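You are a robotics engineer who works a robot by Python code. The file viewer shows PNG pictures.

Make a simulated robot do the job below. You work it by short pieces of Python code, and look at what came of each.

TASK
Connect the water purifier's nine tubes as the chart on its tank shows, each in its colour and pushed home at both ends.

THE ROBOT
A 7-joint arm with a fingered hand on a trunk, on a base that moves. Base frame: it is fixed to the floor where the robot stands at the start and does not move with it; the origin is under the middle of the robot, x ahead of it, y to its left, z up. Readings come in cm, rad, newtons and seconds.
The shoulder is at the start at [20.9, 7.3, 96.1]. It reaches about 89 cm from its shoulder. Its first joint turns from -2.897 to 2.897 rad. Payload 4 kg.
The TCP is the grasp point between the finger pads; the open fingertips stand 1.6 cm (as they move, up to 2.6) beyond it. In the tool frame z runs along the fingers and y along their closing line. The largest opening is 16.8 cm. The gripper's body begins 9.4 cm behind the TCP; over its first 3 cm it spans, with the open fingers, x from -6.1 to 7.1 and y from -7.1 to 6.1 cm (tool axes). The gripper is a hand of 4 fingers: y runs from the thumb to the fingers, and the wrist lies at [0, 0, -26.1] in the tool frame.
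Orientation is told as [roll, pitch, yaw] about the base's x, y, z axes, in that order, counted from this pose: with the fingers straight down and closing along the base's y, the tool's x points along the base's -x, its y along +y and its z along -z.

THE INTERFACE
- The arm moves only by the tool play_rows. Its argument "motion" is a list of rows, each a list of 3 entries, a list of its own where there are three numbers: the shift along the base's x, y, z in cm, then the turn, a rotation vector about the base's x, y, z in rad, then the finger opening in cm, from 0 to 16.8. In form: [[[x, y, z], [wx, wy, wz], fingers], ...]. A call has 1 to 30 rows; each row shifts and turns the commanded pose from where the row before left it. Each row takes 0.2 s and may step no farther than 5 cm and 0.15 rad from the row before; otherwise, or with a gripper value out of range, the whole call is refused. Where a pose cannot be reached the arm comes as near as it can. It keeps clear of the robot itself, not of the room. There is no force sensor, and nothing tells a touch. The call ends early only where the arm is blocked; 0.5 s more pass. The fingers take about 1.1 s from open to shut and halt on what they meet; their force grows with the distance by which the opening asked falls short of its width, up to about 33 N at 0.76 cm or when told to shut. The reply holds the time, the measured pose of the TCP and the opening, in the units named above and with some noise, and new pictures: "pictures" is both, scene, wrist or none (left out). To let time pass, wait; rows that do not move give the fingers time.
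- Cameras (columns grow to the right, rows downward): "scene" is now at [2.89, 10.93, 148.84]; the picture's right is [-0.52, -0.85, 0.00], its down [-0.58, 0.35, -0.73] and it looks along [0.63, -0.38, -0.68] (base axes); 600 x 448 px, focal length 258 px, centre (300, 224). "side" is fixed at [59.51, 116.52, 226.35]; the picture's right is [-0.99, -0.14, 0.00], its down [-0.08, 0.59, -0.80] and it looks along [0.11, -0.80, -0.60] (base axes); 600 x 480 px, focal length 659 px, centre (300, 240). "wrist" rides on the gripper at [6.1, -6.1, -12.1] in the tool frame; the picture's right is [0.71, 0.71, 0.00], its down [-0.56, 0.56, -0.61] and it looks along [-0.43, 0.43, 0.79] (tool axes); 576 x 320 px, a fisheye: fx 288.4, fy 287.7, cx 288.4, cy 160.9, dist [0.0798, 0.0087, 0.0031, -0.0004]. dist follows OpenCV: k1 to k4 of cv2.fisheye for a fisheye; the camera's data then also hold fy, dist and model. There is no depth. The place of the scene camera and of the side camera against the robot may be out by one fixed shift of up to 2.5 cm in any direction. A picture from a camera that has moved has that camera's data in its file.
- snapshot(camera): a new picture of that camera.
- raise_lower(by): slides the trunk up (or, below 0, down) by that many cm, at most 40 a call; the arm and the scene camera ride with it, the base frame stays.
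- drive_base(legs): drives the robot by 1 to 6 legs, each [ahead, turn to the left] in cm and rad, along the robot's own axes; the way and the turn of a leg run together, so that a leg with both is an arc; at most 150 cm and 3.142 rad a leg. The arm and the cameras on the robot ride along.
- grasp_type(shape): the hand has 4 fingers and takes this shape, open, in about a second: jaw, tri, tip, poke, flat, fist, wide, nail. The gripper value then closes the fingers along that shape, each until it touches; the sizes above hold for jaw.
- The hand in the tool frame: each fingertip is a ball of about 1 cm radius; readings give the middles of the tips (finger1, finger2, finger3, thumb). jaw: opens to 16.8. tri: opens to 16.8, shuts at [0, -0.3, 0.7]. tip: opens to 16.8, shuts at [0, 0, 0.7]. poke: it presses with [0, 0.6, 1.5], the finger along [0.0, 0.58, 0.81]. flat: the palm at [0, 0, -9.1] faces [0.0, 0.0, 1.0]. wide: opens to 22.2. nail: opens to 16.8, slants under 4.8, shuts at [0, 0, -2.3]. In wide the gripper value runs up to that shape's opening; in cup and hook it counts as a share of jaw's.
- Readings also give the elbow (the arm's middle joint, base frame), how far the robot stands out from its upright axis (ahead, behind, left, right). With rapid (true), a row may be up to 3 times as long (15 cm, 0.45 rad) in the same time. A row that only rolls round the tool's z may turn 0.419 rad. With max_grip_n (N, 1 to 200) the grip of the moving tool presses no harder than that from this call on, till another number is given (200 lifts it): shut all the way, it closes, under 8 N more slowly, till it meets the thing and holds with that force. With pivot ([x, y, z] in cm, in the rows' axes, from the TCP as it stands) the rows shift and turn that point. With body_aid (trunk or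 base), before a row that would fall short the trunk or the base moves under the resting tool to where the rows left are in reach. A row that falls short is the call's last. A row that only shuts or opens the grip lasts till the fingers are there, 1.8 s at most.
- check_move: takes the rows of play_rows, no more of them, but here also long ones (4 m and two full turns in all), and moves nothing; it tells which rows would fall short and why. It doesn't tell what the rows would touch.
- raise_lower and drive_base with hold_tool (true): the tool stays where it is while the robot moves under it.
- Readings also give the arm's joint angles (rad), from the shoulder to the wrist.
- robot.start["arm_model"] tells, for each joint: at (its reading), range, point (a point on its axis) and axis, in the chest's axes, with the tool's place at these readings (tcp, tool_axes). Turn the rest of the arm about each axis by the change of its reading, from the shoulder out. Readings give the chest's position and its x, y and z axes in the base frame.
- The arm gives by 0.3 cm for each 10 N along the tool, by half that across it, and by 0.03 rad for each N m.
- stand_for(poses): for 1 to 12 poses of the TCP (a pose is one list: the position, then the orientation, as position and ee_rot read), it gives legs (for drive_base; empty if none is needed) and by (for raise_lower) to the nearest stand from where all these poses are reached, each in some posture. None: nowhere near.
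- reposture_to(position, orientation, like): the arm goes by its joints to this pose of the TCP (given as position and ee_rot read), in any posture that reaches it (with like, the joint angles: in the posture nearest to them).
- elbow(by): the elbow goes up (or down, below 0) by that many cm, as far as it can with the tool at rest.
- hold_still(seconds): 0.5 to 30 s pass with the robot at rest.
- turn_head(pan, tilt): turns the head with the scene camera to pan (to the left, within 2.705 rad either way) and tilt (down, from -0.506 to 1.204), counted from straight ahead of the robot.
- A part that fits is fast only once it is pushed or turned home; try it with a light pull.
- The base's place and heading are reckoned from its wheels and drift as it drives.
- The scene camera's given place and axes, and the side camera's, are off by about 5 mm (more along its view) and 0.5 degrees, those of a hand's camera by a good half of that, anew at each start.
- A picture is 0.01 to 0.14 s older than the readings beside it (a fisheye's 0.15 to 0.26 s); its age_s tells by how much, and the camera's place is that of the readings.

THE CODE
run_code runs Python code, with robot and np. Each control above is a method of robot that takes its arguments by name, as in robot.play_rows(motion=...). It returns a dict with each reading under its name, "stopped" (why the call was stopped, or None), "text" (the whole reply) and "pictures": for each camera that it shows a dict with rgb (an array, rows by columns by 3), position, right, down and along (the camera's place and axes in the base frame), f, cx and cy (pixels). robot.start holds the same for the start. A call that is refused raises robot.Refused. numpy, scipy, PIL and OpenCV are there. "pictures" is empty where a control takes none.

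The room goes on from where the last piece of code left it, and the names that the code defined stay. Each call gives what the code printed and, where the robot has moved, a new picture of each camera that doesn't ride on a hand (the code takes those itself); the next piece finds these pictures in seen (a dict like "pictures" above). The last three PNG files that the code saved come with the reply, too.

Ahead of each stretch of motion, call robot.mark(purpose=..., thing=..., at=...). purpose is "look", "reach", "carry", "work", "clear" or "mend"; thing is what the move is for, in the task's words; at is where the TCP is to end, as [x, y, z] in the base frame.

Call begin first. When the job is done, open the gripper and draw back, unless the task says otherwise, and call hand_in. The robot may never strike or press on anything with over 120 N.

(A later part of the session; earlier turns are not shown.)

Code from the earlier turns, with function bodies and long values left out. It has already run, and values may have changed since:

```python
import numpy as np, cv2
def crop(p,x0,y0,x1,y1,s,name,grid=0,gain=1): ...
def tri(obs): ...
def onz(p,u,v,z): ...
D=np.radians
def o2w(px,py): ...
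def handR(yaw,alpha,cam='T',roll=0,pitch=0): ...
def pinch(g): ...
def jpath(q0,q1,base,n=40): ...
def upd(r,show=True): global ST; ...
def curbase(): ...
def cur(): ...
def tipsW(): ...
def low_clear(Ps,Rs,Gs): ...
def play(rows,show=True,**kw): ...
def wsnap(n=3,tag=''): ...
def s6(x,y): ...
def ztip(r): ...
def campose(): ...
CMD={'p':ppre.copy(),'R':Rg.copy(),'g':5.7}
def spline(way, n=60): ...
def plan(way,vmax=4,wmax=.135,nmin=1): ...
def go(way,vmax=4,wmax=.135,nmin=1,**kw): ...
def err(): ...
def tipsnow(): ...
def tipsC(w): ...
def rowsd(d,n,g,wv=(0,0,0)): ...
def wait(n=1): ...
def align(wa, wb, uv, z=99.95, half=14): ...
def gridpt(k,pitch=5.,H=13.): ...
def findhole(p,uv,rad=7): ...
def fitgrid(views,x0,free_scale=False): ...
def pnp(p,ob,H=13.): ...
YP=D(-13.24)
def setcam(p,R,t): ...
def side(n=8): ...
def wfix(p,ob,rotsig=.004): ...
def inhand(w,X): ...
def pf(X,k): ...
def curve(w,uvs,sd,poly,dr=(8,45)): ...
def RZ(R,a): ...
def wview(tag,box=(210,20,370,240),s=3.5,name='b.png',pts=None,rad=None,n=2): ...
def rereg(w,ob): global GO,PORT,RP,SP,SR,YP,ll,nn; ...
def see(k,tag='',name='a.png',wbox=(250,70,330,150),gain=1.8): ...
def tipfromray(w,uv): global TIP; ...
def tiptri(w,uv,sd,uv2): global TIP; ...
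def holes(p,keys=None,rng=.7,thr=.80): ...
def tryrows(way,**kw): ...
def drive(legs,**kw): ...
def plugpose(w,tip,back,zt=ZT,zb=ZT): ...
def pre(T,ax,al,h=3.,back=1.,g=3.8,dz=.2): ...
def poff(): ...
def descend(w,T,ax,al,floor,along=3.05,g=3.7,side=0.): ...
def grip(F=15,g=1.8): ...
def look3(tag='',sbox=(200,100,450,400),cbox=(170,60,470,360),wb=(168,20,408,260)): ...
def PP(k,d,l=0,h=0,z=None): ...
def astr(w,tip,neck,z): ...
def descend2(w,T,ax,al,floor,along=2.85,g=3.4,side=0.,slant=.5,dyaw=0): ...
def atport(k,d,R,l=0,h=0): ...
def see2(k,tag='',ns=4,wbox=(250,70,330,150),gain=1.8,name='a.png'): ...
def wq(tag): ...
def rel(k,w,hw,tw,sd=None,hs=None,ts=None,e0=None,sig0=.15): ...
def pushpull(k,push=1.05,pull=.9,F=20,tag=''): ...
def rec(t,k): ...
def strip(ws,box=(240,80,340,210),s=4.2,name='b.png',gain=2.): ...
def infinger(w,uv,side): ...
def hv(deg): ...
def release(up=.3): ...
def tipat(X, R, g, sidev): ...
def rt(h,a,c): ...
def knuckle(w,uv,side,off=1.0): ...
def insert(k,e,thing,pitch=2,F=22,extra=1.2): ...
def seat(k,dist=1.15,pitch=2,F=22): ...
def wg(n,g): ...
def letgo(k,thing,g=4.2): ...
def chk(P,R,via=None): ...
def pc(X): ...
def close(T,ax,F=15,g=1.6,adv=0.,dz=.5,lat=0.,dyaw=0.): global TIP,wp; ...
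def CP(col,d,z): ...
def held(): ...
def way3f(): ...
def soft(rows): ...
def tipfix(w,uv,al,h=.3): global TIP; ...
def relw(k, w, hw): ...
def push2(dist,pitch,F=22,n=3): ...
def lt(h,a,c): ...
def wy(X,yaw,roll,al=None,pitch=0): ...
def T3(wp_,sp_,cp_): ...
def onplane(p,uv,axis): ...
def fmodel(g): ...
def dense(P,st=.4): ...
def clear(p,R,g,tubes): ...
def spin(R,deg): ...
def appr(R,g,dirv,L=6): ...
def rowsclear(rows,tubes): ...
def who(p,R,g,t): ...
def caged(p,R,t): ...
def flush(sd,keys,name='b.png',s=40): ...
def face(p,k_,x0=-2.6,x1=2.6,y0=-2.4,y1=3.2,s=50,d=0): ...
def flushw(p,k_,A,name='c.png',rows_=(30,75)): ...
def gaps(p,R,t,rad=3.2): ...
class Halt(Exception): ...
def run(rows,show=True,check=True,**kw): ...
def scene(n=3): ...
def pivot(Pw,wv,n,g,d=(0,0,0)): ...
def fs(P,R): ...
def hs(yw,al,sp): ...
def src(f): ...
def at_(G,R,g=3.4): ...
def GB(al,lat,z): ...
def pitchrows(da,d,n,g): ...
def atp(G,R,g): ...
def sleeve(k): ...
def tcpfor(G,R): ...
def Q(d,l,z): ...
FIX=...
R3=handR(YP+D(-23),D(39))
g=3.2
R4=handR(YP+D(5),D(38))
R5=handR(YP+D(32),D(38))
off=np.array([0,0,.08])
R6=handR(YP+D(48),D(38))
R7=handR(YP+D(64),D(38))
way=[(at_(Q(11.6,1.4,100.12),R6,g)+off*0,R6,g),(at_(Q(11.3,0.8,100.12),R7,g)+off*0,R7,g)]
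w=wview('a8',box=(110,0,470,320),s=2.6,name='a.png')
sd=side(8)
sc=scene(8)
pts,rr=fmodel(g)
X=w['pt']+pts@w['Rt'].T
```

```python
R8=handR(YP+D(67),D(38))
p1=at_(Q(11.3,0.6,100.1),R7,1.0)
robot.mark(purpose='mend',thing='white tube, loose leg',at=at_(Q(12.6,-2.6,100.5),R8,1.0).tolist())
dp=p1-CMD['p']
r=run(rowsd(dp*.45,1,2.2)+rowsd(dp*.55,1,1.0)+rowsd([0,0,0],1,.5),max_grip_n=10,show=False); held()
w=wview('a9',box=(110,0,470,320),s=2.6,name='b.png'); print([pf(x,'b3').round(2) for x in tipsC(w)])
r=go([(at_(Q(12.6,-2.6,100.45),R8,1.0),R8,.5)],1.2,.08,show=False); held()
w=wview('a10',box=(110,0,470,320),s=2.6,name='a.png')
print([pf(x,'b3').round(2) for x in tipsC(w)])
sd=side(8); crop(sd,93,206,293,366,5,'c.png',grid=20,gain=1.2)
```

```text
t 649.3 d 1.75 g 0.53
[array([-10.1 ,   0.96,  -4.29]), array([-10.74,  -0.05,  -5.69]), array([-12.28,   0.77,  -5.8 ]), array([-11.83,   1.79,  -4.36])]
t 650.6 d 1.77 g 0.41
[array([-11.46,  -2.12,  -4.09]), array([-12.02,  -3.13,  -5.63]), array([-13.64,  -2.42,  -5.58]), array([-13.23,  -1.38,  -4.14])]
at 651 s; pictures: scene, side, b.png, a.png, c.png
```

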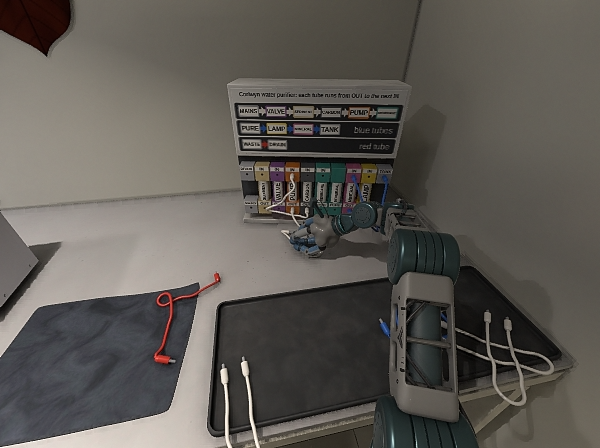

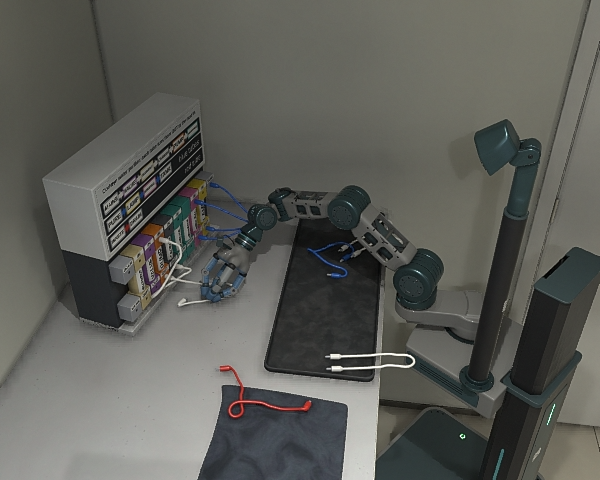

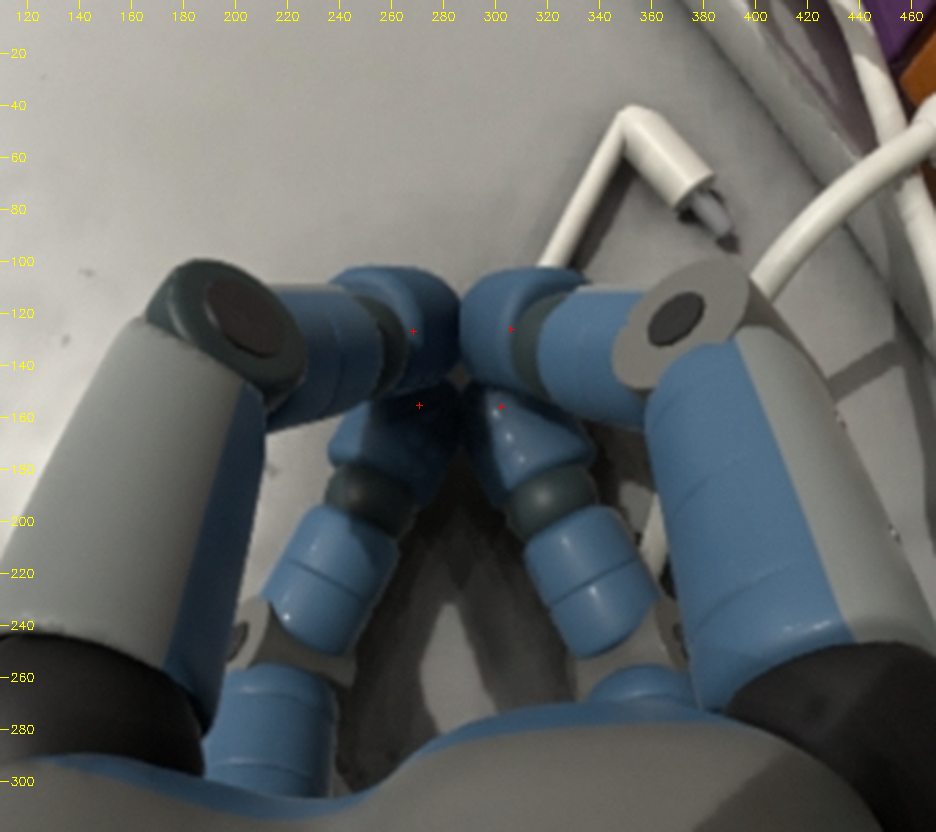

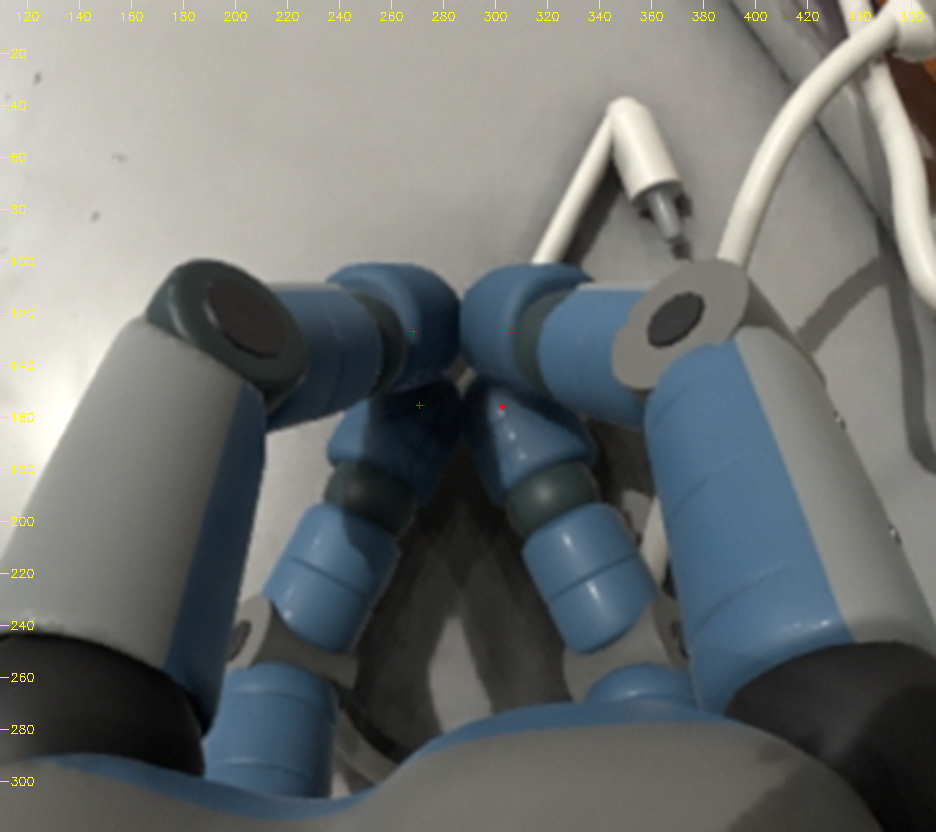

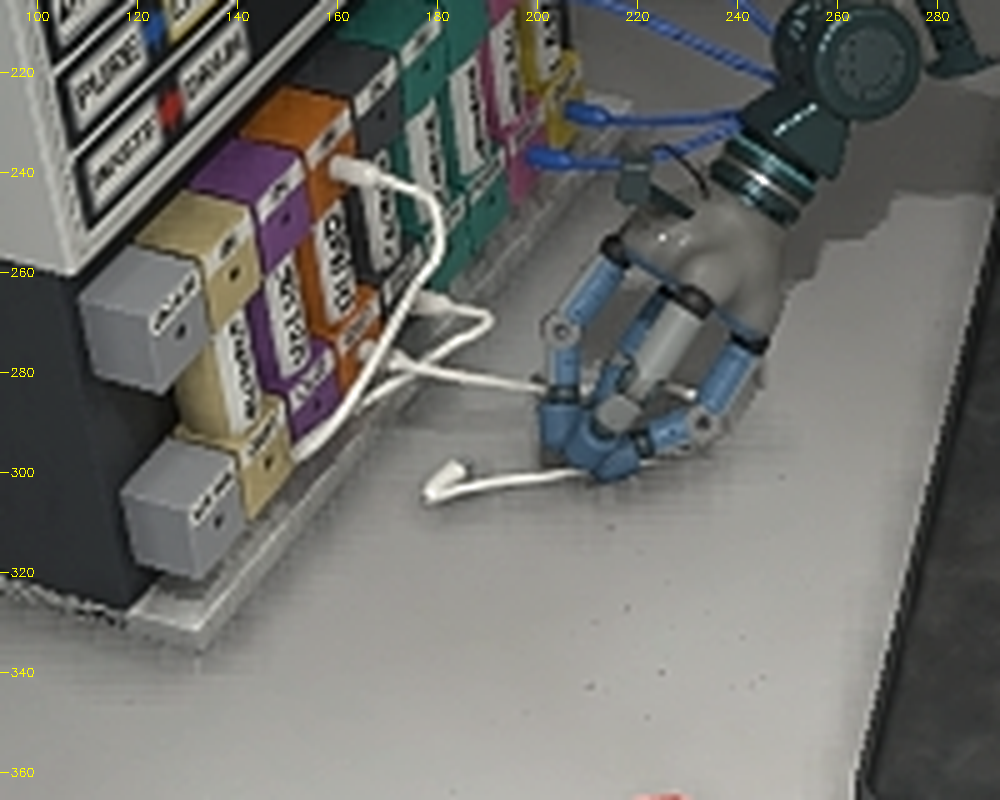

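```python
print('neck',pf(onz(w,348,42,99.7),'b3').round(1),'tip',pf(onz(w,370,93,99.7),'b3').round(1))
g=2.6; R9=handR(YP+D(64),D(44)); R10=handR(YP+D(58),D(46))
pa=at_(Q(12.6,-2.2,100.25),R9,g); 
robot.mark(purpose='mend',thing='white tube, loose plug',at=at_(Q(11.3,3.5,100.12),R10,g).tolist())
r=run(rowsd([0,0,.5],1,1.6)+rowsd([0,0,.3],1,g),max_grip_n=20,show=False)
r=go([(pa,R9,g),(at_(Q(12.2,0,100.12),R10,g),R10,g),(at_(Q(11.3,3.5,100.12),R10,g),R10,g)],1.6,.08,show=False); held()
w=wview('a11',box=(110,0,470,320),s=2.6,name='a.png')
print([pf(x,'b3').round(2) for x in tipsC(w)])
sd=side(8); crop(sd,93,206,293,366,5,'c.png',grid=20,gain=1.2)
```

```text
neck [-5.7  3.2 -6.3] tip [-6.3 -0.9 -6.3]
t 653.2 d 3.17 g 2.57
[array([-8.77,  4.5 , -3.8 ]), array([-9.93,  2.46, -5.98]), array([-12.66,   4.06,  -5.83]), array([-11.5 ,   6.22,  -3.73])]
at 653 s; pictures: scene, side, a.png, c.png
```

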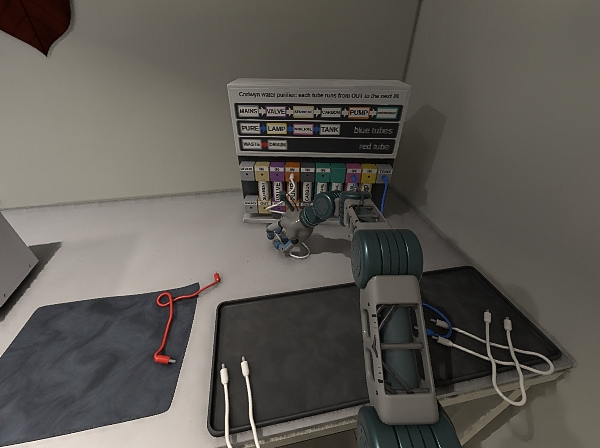

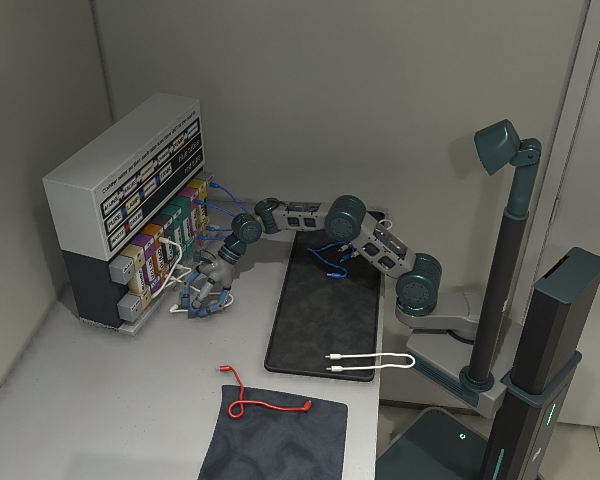

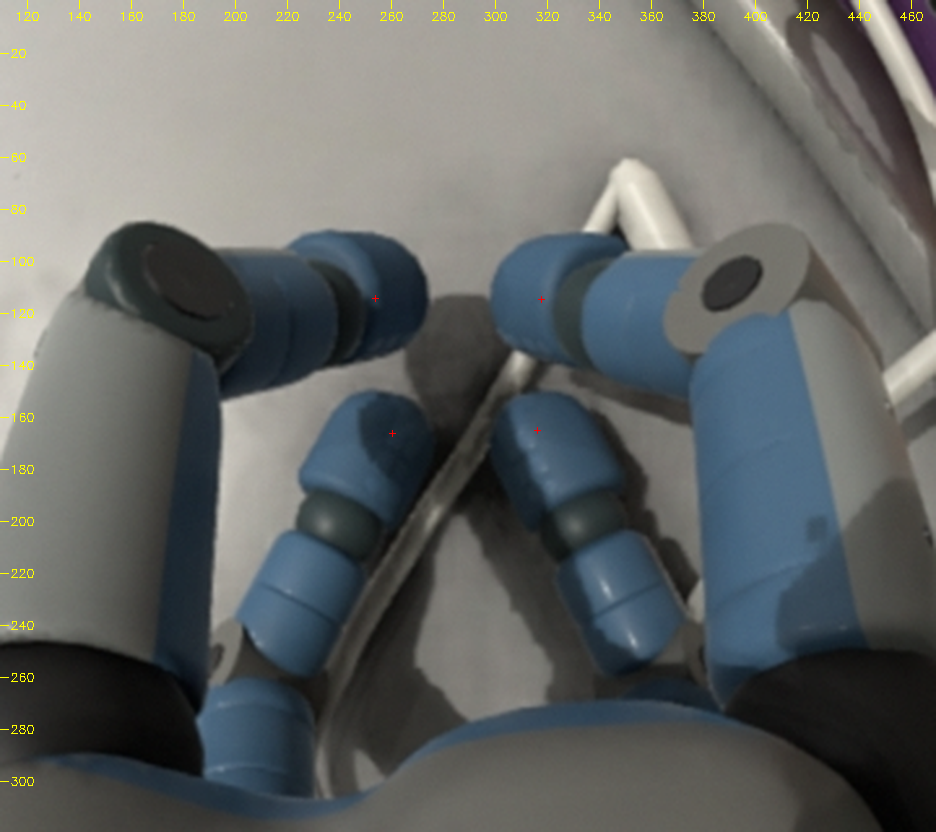

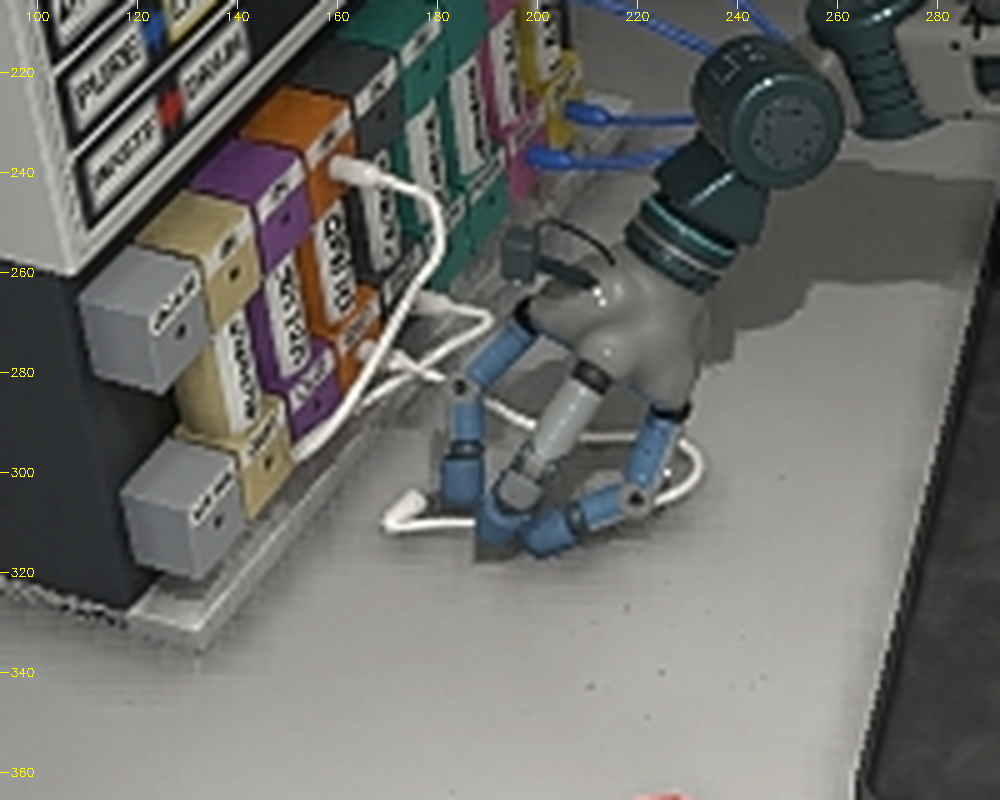

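```python
for uv in [(350,64),(335,90),(308,142),(280,185),(250,235),(233,280)]: print(uv,pf(onz(w,*uv,99.5),'b3').round(2))
R11=handR(YP+D(42),D(42))
robot.mark(purpose='mend',thing='white tube, loose plug',at=at_(Q(7.6,5.0,100.1),R11,g).tolist())
r=go([(at_(Q(7.6,5.0,100.1),R11,g),R11,g)],1.3,.08,show=False); held()
w=wview('a12',box=(110,0,470,320),s=2.6,name='a.png')
print([pf(x,'b3').round(2) for x in tipsC(w)])
sd=side(8); crop(sd,93,206,293,366,5,'c.png',grid=20,gain=1.2)
```

```text
(350, 64) [-4.5   6.73 -6.55]
(335, 90) [-6.34  5.75 -6.55]
(308, 142) [-9.53  3.88 -6.55]
(280, 185) [-12.29   2.6   -6.55]
(250, 235) [-15.34   1.03  -6.55]
(233, 280) [-17.69  -0.75  -6.55]
t 654.7 d 3.09 g 2.52
[array([-5.09,  5.07, -3.64]), array([-6.7 ,  3.6 , -5.92]), array([-8.85,  5.81, -5.82]), array([-7.25,  7.46, -3.56])]
at 655 s; pictures: scene, side, a.png, c.png
```

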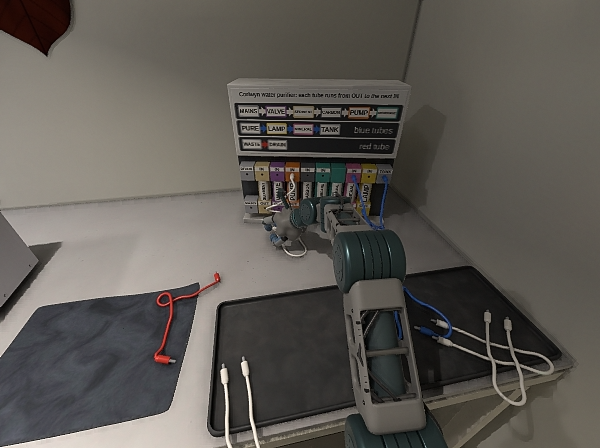

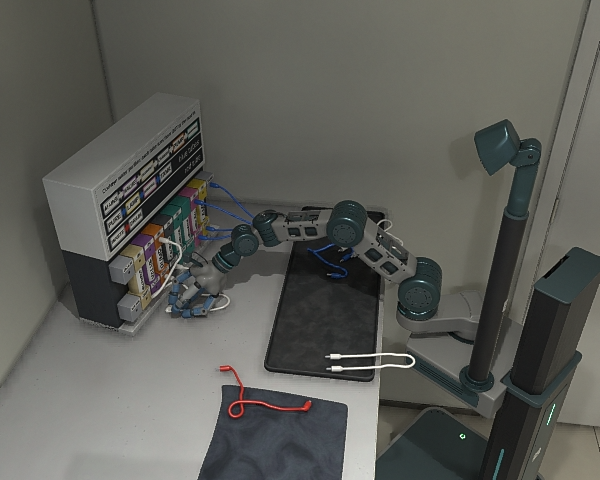

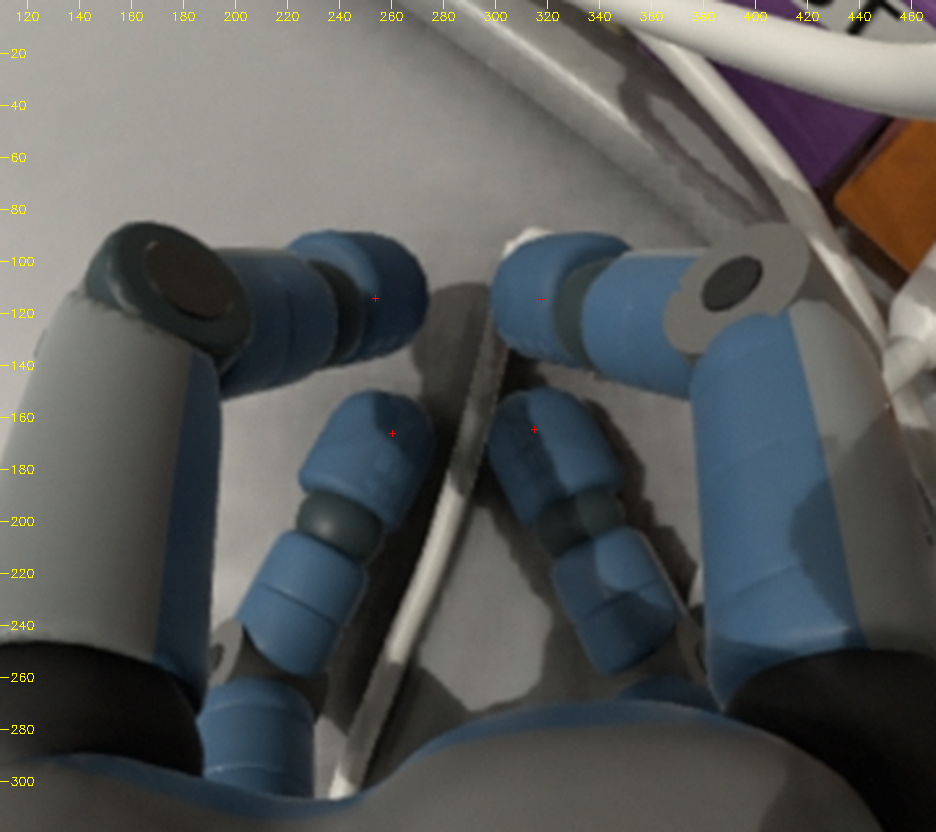

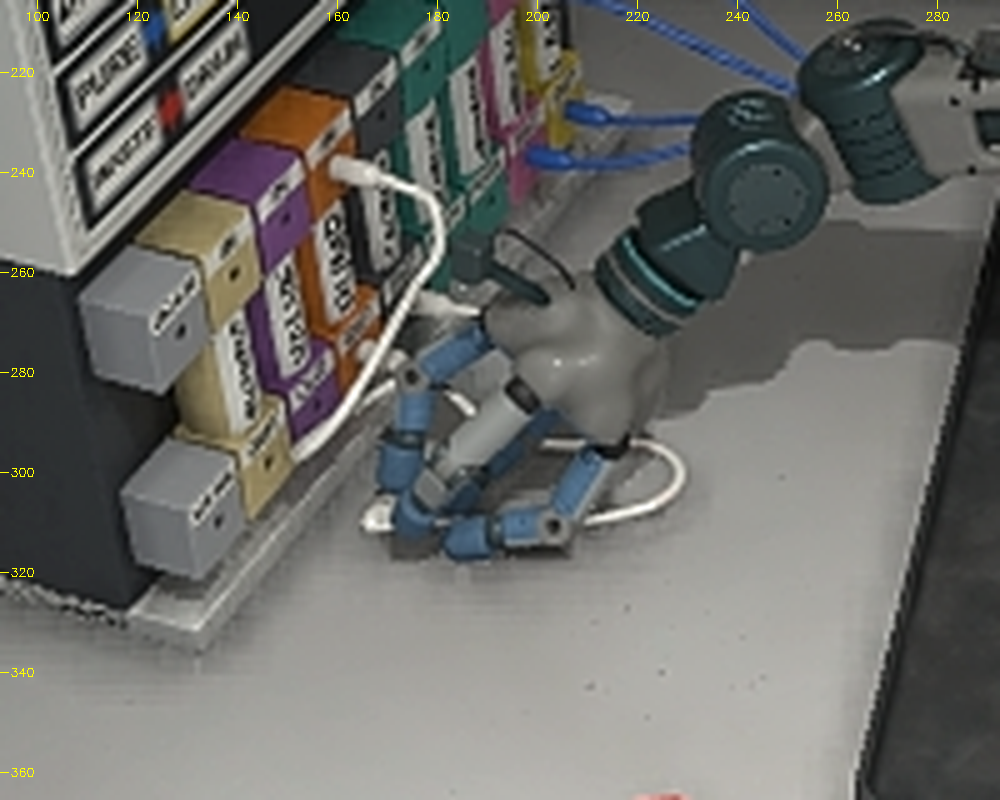

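```python
p1=at_(Q(7.65,5.0,99.92),R11,1.0)
Ra=handR(YP+D(46),D(42)); Rb=handR(YP+D(56),D(42)); Rc=handR(YP+D(64),D(42))
robot.mark(purpose='mend',thing='white tube, loose plug',at=at_(Q(12.5,.6,100.),Rc,1.0).tolist())
dp=p1-CMD['p']
r=run(rowsd(dp*.55,1,1.9)+rowsd(dp*.45,1,1.0)+rowsd([0,0,0],1,.5),max_grip_n=10,show=False); held()
w=wsnap(1,'a13'); print([pf(x,'b3').round(2) for x in tipsC(w)])
r=go([(at_(Q(11.3,4.4,100.1),Ra,1.0),Ra,.5),(at_(Q(12.7,2.6,100.1),Rb,1.0),Rb,.5),(at_(Q(12.6,.6,100.1),Rc,1.0),Rc,.5)],1.4,.08,show=False); held()
w=wview('a14',box=(110,0,470,320),s=2.6,name='a.png')
print([pf(x,'b3').round(2) for x in tipsC(w)])
sd=side(8); crop(sd,93,206,293,366,5,'c.png',grid=20,gain=1.2)
```

```text
t 658.4 d 1.85 g 0.94
[array([-6.45,  4.87, -4.75]), array([-7.05,  4.06, -5.89]), array([-8.33,  5.39, -5.89]), array([-7.35,  5.97, -4.59])]
t 660.5 d 1.85 g 0.94
[array([-11.5 ,   1.03,  -4.73]), array([-11.74,   0.06,  -5.87]), array([-13.43,   0.81,  -5.89]), array([-12.74,   1.73,  -4.59])]
at 660 s; pictures: scene, side, a.png, c.png
```

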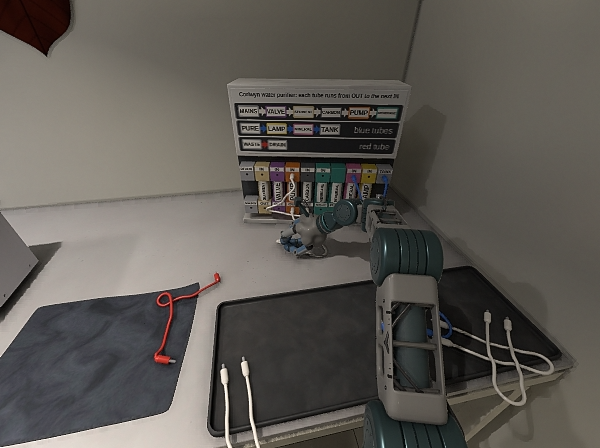

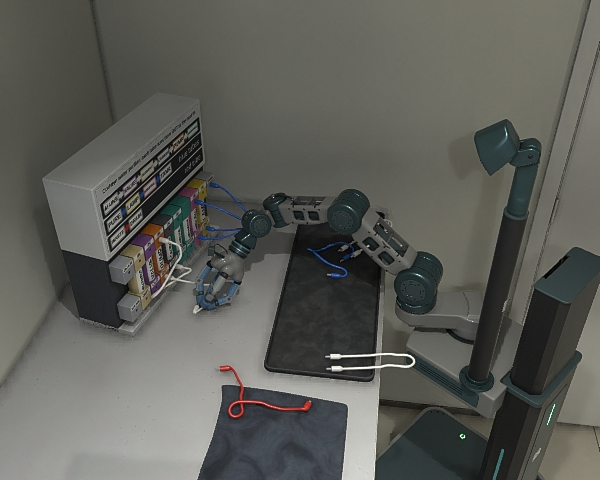

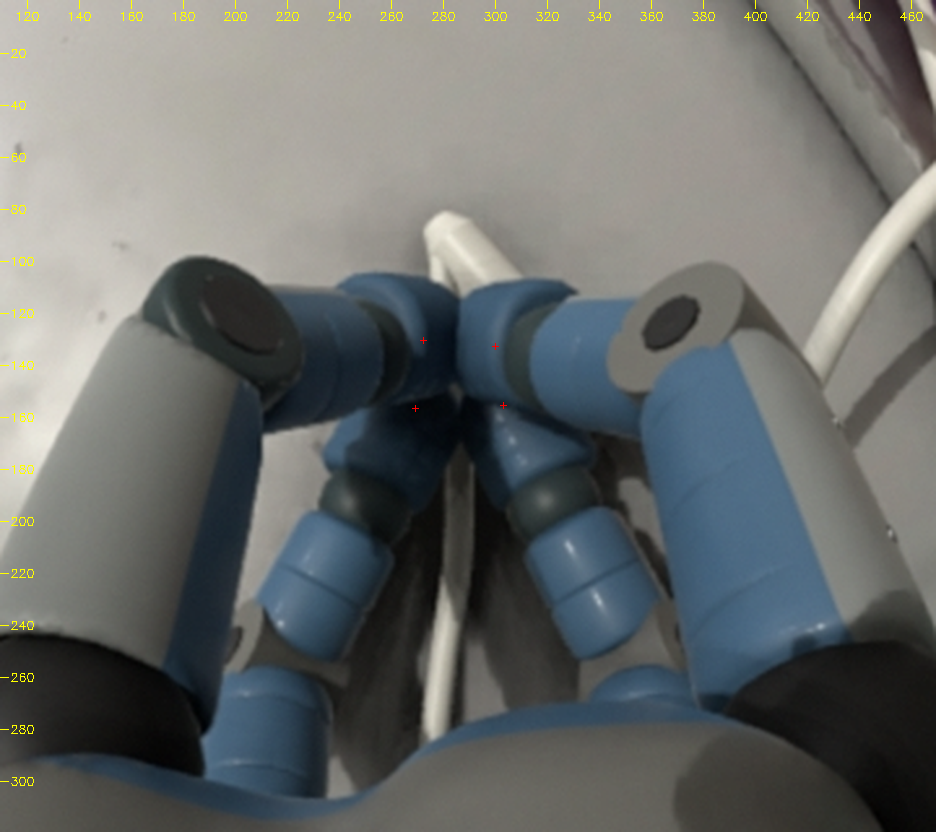

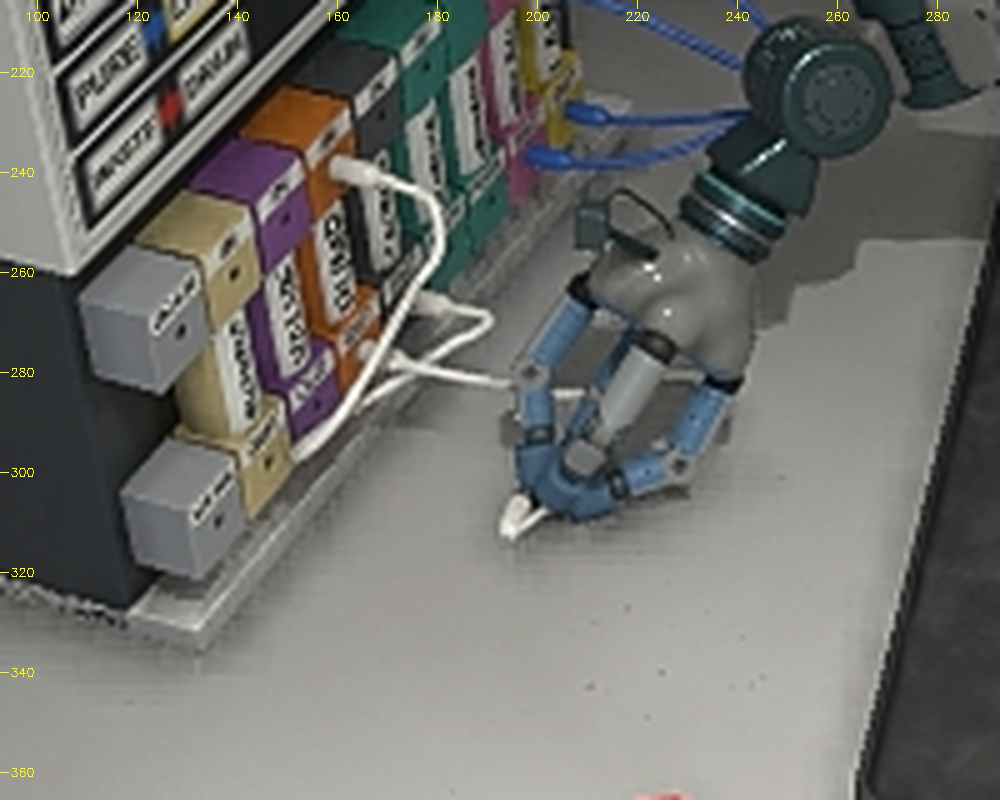

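```python
hd=np.array([np.cos(YP+D(64)),np.sin(YP+D(64)),0])
robot.mark(purpose='mend',thing='white tube, loose plug',at=(CMD['p']+2.5*hd+[0,0,5]).tolist())
r=go([(CMD['p']+.7*hd+[0,0,2.5],Rc,.5),(CMD['p']+2.5*hd+[0,0,5],Rc,.5)],1.6,.08,show=False); held()
w=wview('a15',box=(110,0,470,320),s=2.6,name='a.png')
print([pf(x,'b3').round(2) for x in tipsC(w)])
sd=side(8); crop(sd,140,250,260,340,8,'c.png',grid=20,gain=1.2)
sc=scene(8); crop(sc,235,195,335,275,9,'b.png',grid=10,gain=1.2)
```

```text
t 661.9 d 1.85 g 0.94
[array([-10.67,   3.22,   0.46]), array([-10.92,   2.25,  -0.68]), array([-12.6 ,   2.99,  -0.7 ]), array([-11.92,   3.91,   0.6 ])]
at 666 s; pictures: scene, side, a.png, c.png, b.png
```

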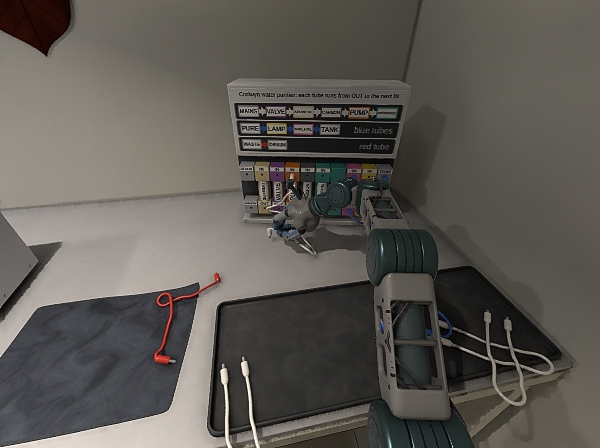

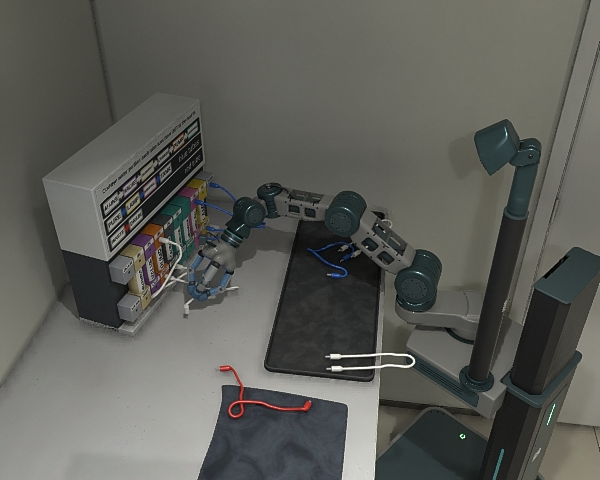

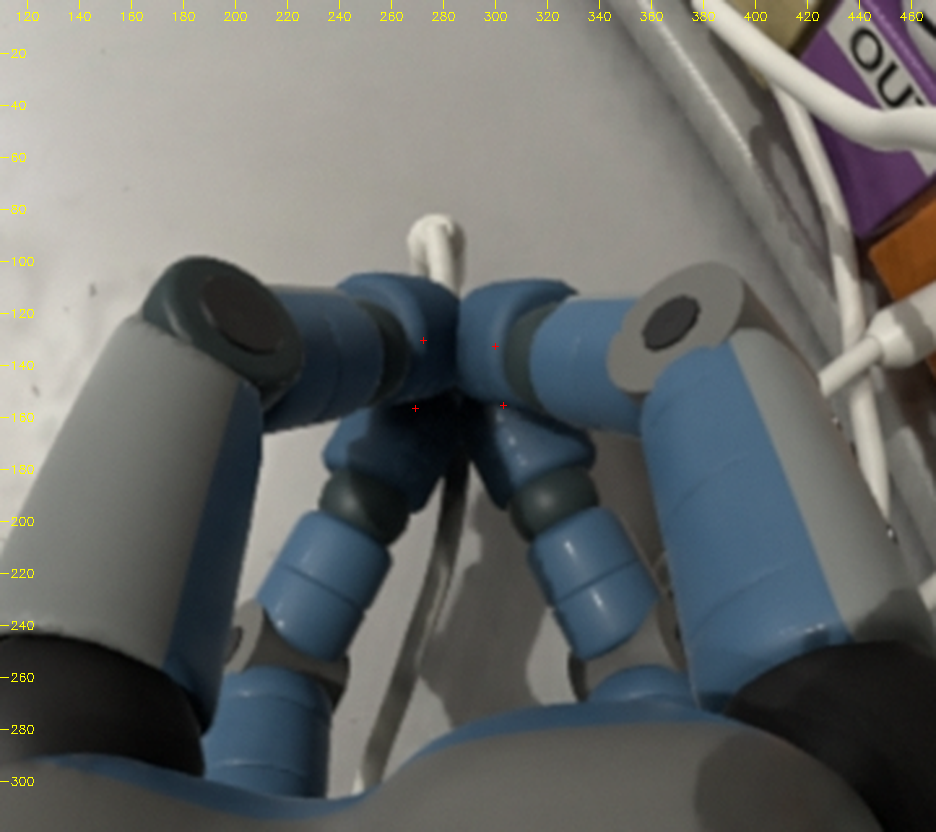

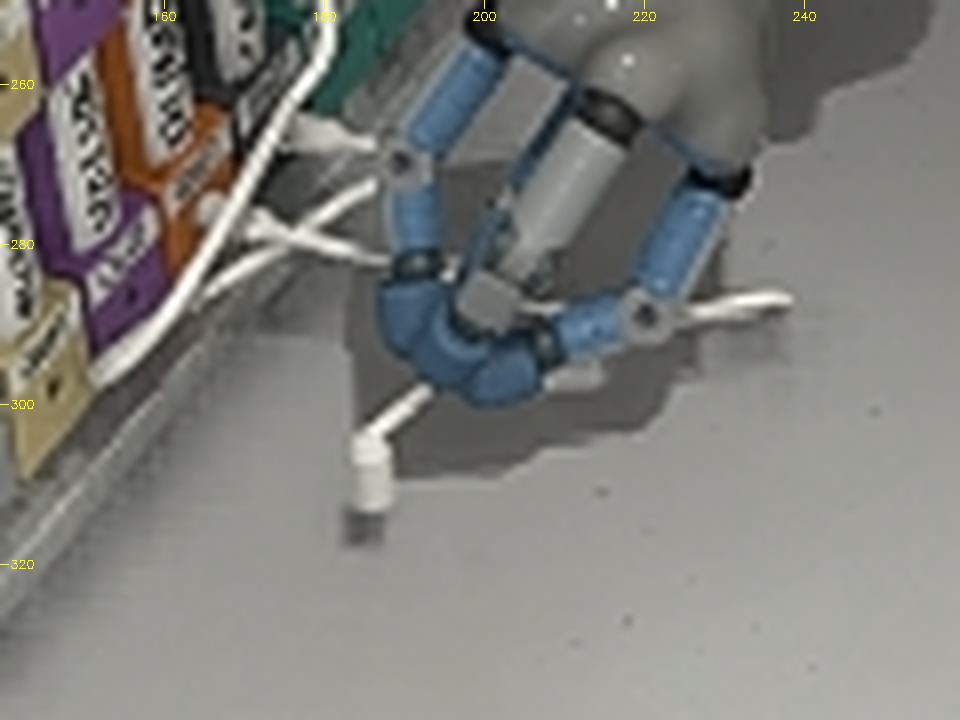

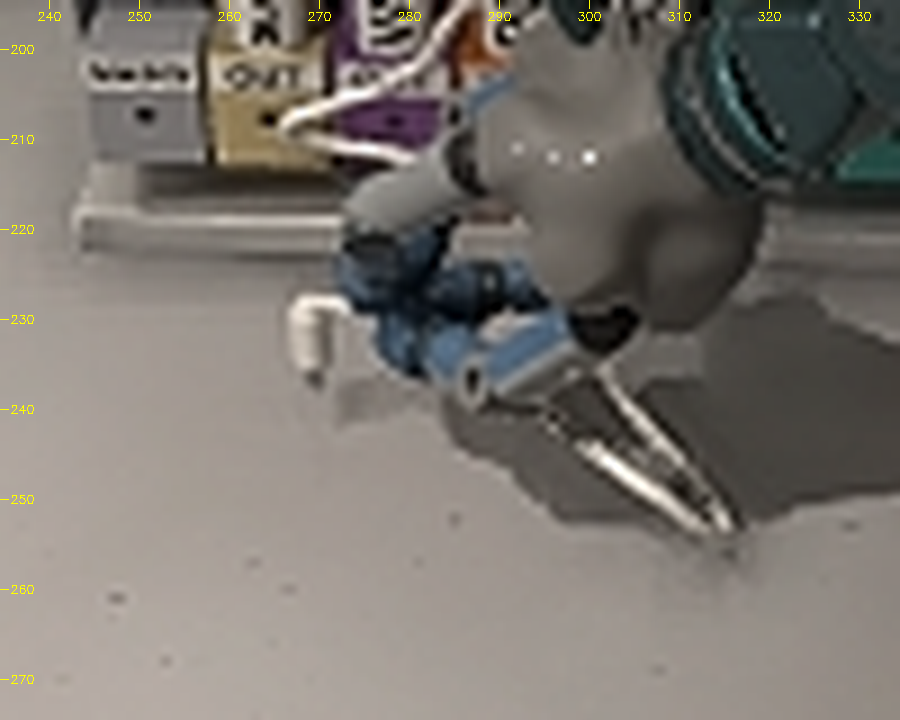

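```python
X,e=tri([(sd,185,316),(sc,269.8,237.3)]); print(pf(X,'b3').round(2),X,e)
X2,e=tri([(sd,185.5,304),(sc,268.5,228.3),(w,277,90)]); print(pf(X2,'b3').round(2),X2,e)
zn=X2[2]; gap=zn-4.15-99.1; print('gap',gap)
z0=105.35-max(gap,0)-.15
bk=np.array([.64,-.77]); G0=np.array([9.8,3.3])
way=[(at_(Q(*G0,z0+.3),Rc,1.0),Rc,.5)]
for s,dz in ((.5,.15),(2.0,.7),(3.4,2.0),(4.0,3.5)):
    way.append((at_(Q(*(G0+s*bk),z0-dz),Rc,1.0),Rc,.5))
way.append((at_(Q(*(G0+4.1*bk),100.15),Rc,1.0),Rc,.5))
robot.mark(purpose='mend',thing='white tube, loose plug',at=way[-1][0].tolist())
r=go(way,1.3,.08,show=False); held()
w=wview('a16',box=(110,0,470,320),s=2.6,name='a.png')
print([pf(x,'b3').round(2) for x in tipsC(w)])
sd=side(8); crop(sd,140,250,260,340,8,'c.png',grid=20,gain=1.2)
```

```text
[-9.57  7.17 -5.89] [106.11 -10.91 100.16] [0.01, 0.01]
[-10.27   6.99  -1.53] [105.38 -10.92 104.52] [0.16, 0.23, 0.27]
gap 1.2737925272919028
t 668.3 d 1.85 g 0.94
[array([-11.39,   0.43,  -4.64]), array([-11.64,  -0.55,  -5.78]), array([-13.33,   0.2 ,  -5.79]), array([-12.64,   1.12,  -4.49])]
at 669 s; pictures: scene, side, a.png, c.png
```

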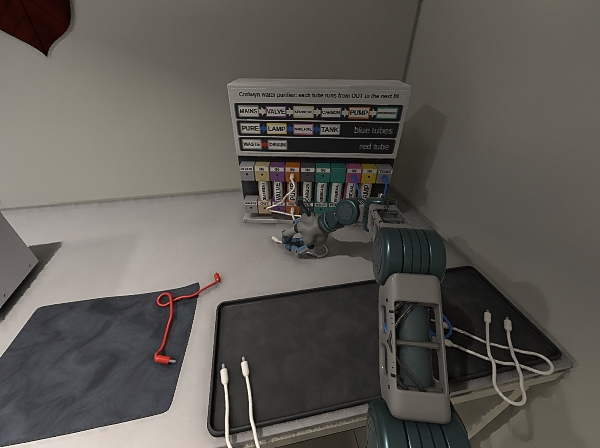

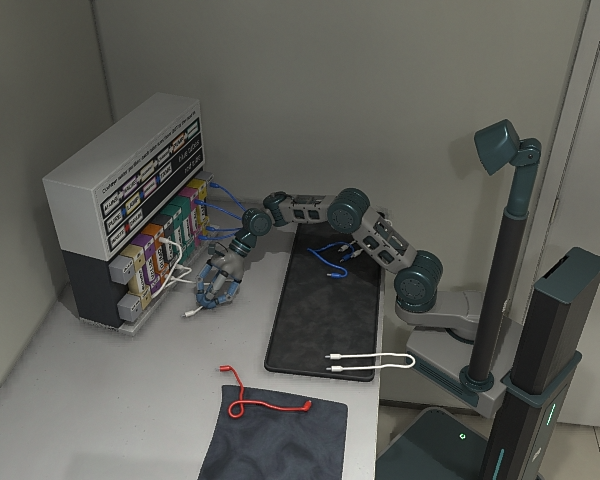

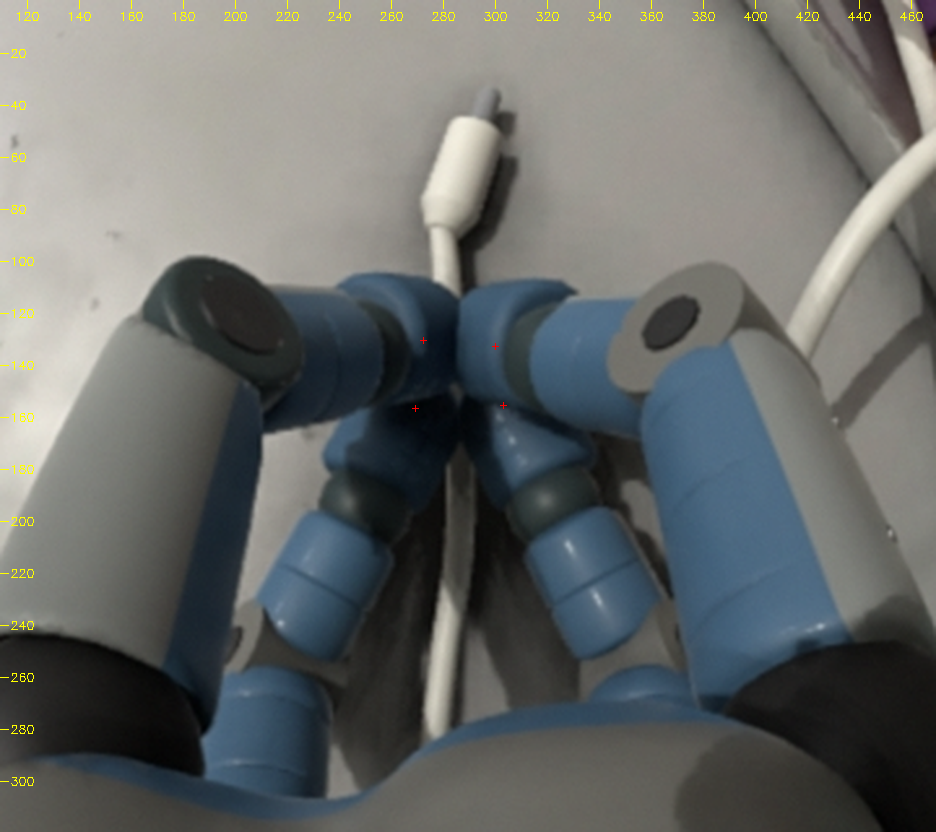

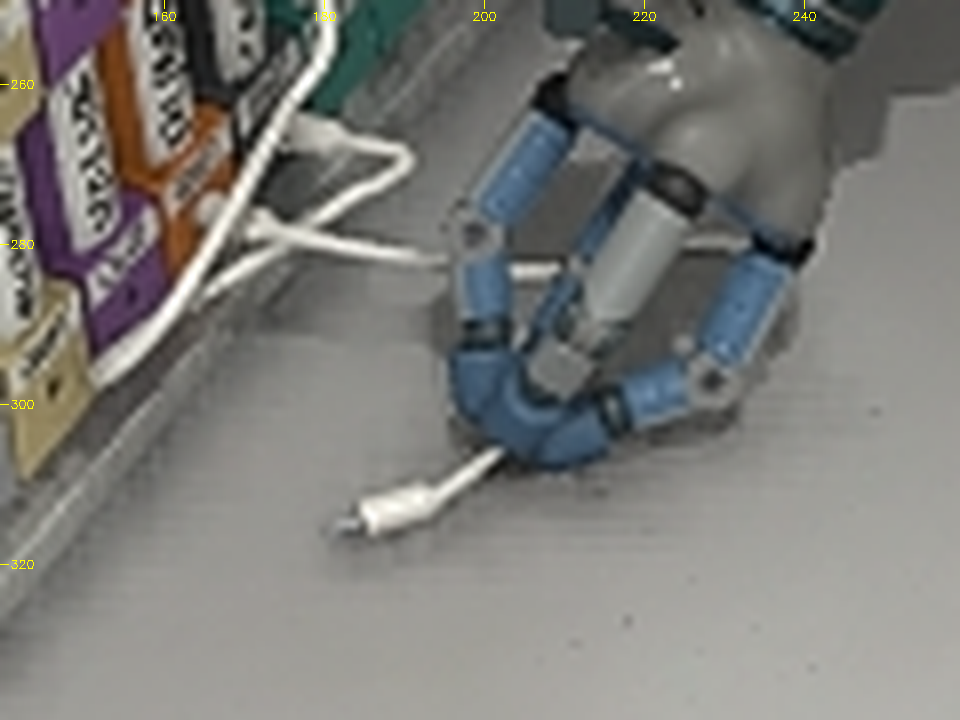

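```python
T,ax=plugpose(w,(298,34),(279,87),99.75,99.75)
g=3.4; Gn=Q(12.4,.1,100.2); pa=at_(Gn,Rc,g); dp=pa-CMD['p']
robot.mark(purpose='reach',thing='white tube, second plug',at=(T-3.3*ax).tolist())
r=run(rowsd(dp*.5,1,2.2)+rowsd(dp*.5,1,g)+rowsd([0,0,0],1,g),max_grip_n=20,show=False); held()
w=wview('a17',box=(110,0,470,320),s=2.6,name='a.png')
print([pf(x,'b3').round(2) for x in tipsC(w)])
```

```text
tip [107.33 -11.54  99.75] len 4.0 heading 33.1
t 669.6 d 3.91 g 3.26
[array([-9.72,  1.29, -3.2 ]), array([-10.69,  -1.02,  -5.92]), array([-14.23,   0.6 ,  -6.  ]), array([-12.98,   2.86,  -3.18])]
at 670 s; pictures: scene, side, a.png
```

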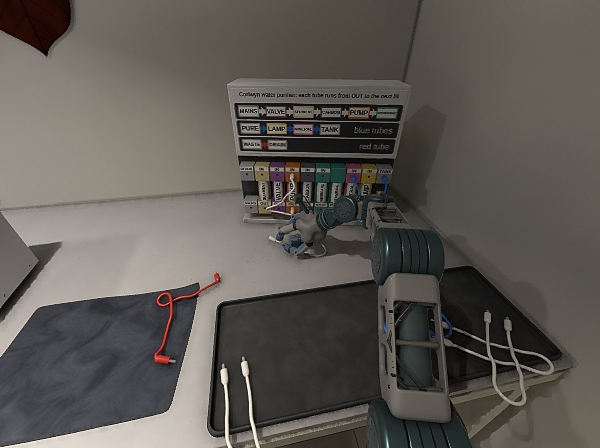

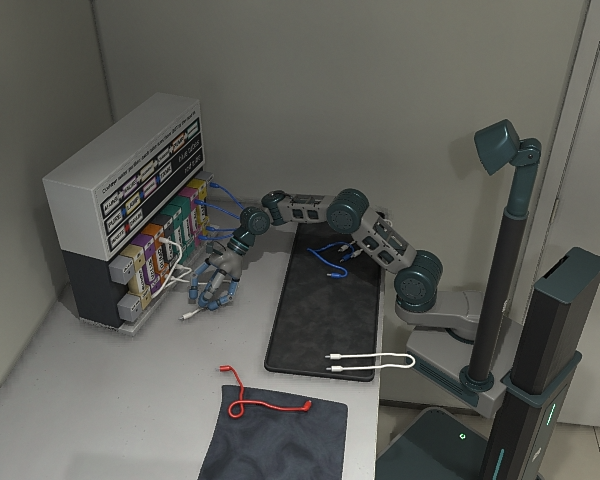

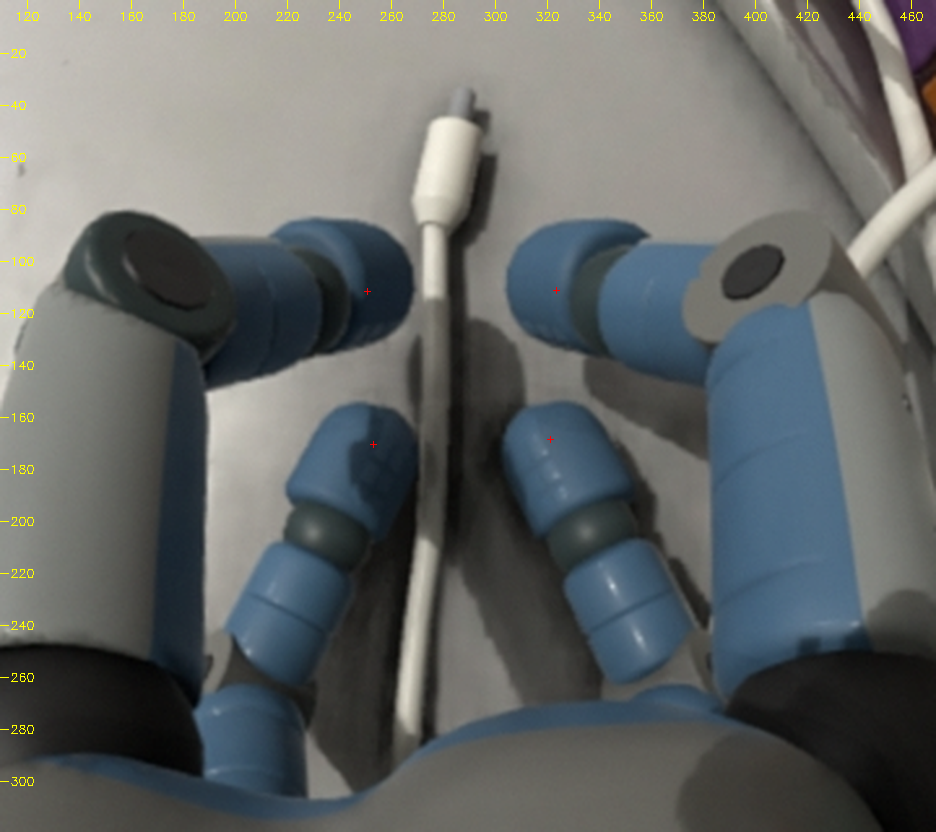

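```python
T,ax=plugpose(w,(289,34),(276,86),99.75,99.75); print(pf(T,'b3'))
yw=np.arctan2(ax[1],ax[0]); Rg=handR(yw+D(2),D(35.5)); Rm=handR((yw+YP+D(64))/2,D(40))
G=T-3.35*ax; G[2]=100.08
Gm=T-6*ax; Gm=.5*(G+Q(12.4,.1,100.2)); Gm[2]=100.25; Gm+=.3*np.array([-hd[1],hd[0],0])
offp=w['pt']-CMD['p']; print(offp)
print(clear(at_(G,Rg,g),Rg,g,{'fix':FIX}))
r=go([(at_(Gm,Rm,g),Rm,g),(at_(G,Rg,g),Rg,g)],1.3,.07,show=False); held()
w=wview('a18',box=(190,60,390,260),s=4.5,name='a.png')
print([pf(x,'b3').round(2) for x in tipsC(w)],tipsC(w)[:,2])
```

```text
tip [107.56 -10.37  99.75] len 3.99 heading 38.4
[-8.28  8.04 -6.3 ]
[-0.08 -0.21 -0.08]
{'fix': 0.8, 'tab': -0.0, 'face': 6.2}
t 671.7 d 3.93 g 3.29
[array([-7.57,  5.85, -2.93]), array([-8.74,  4.01, -5.92]), array([-11.97,   6.25,  -5.87]), array([-10.53,   7.95,  -2.89])] [103.12 100.13 100.18 103.16]
at 672 s; pictures: scene, side, a.png
```

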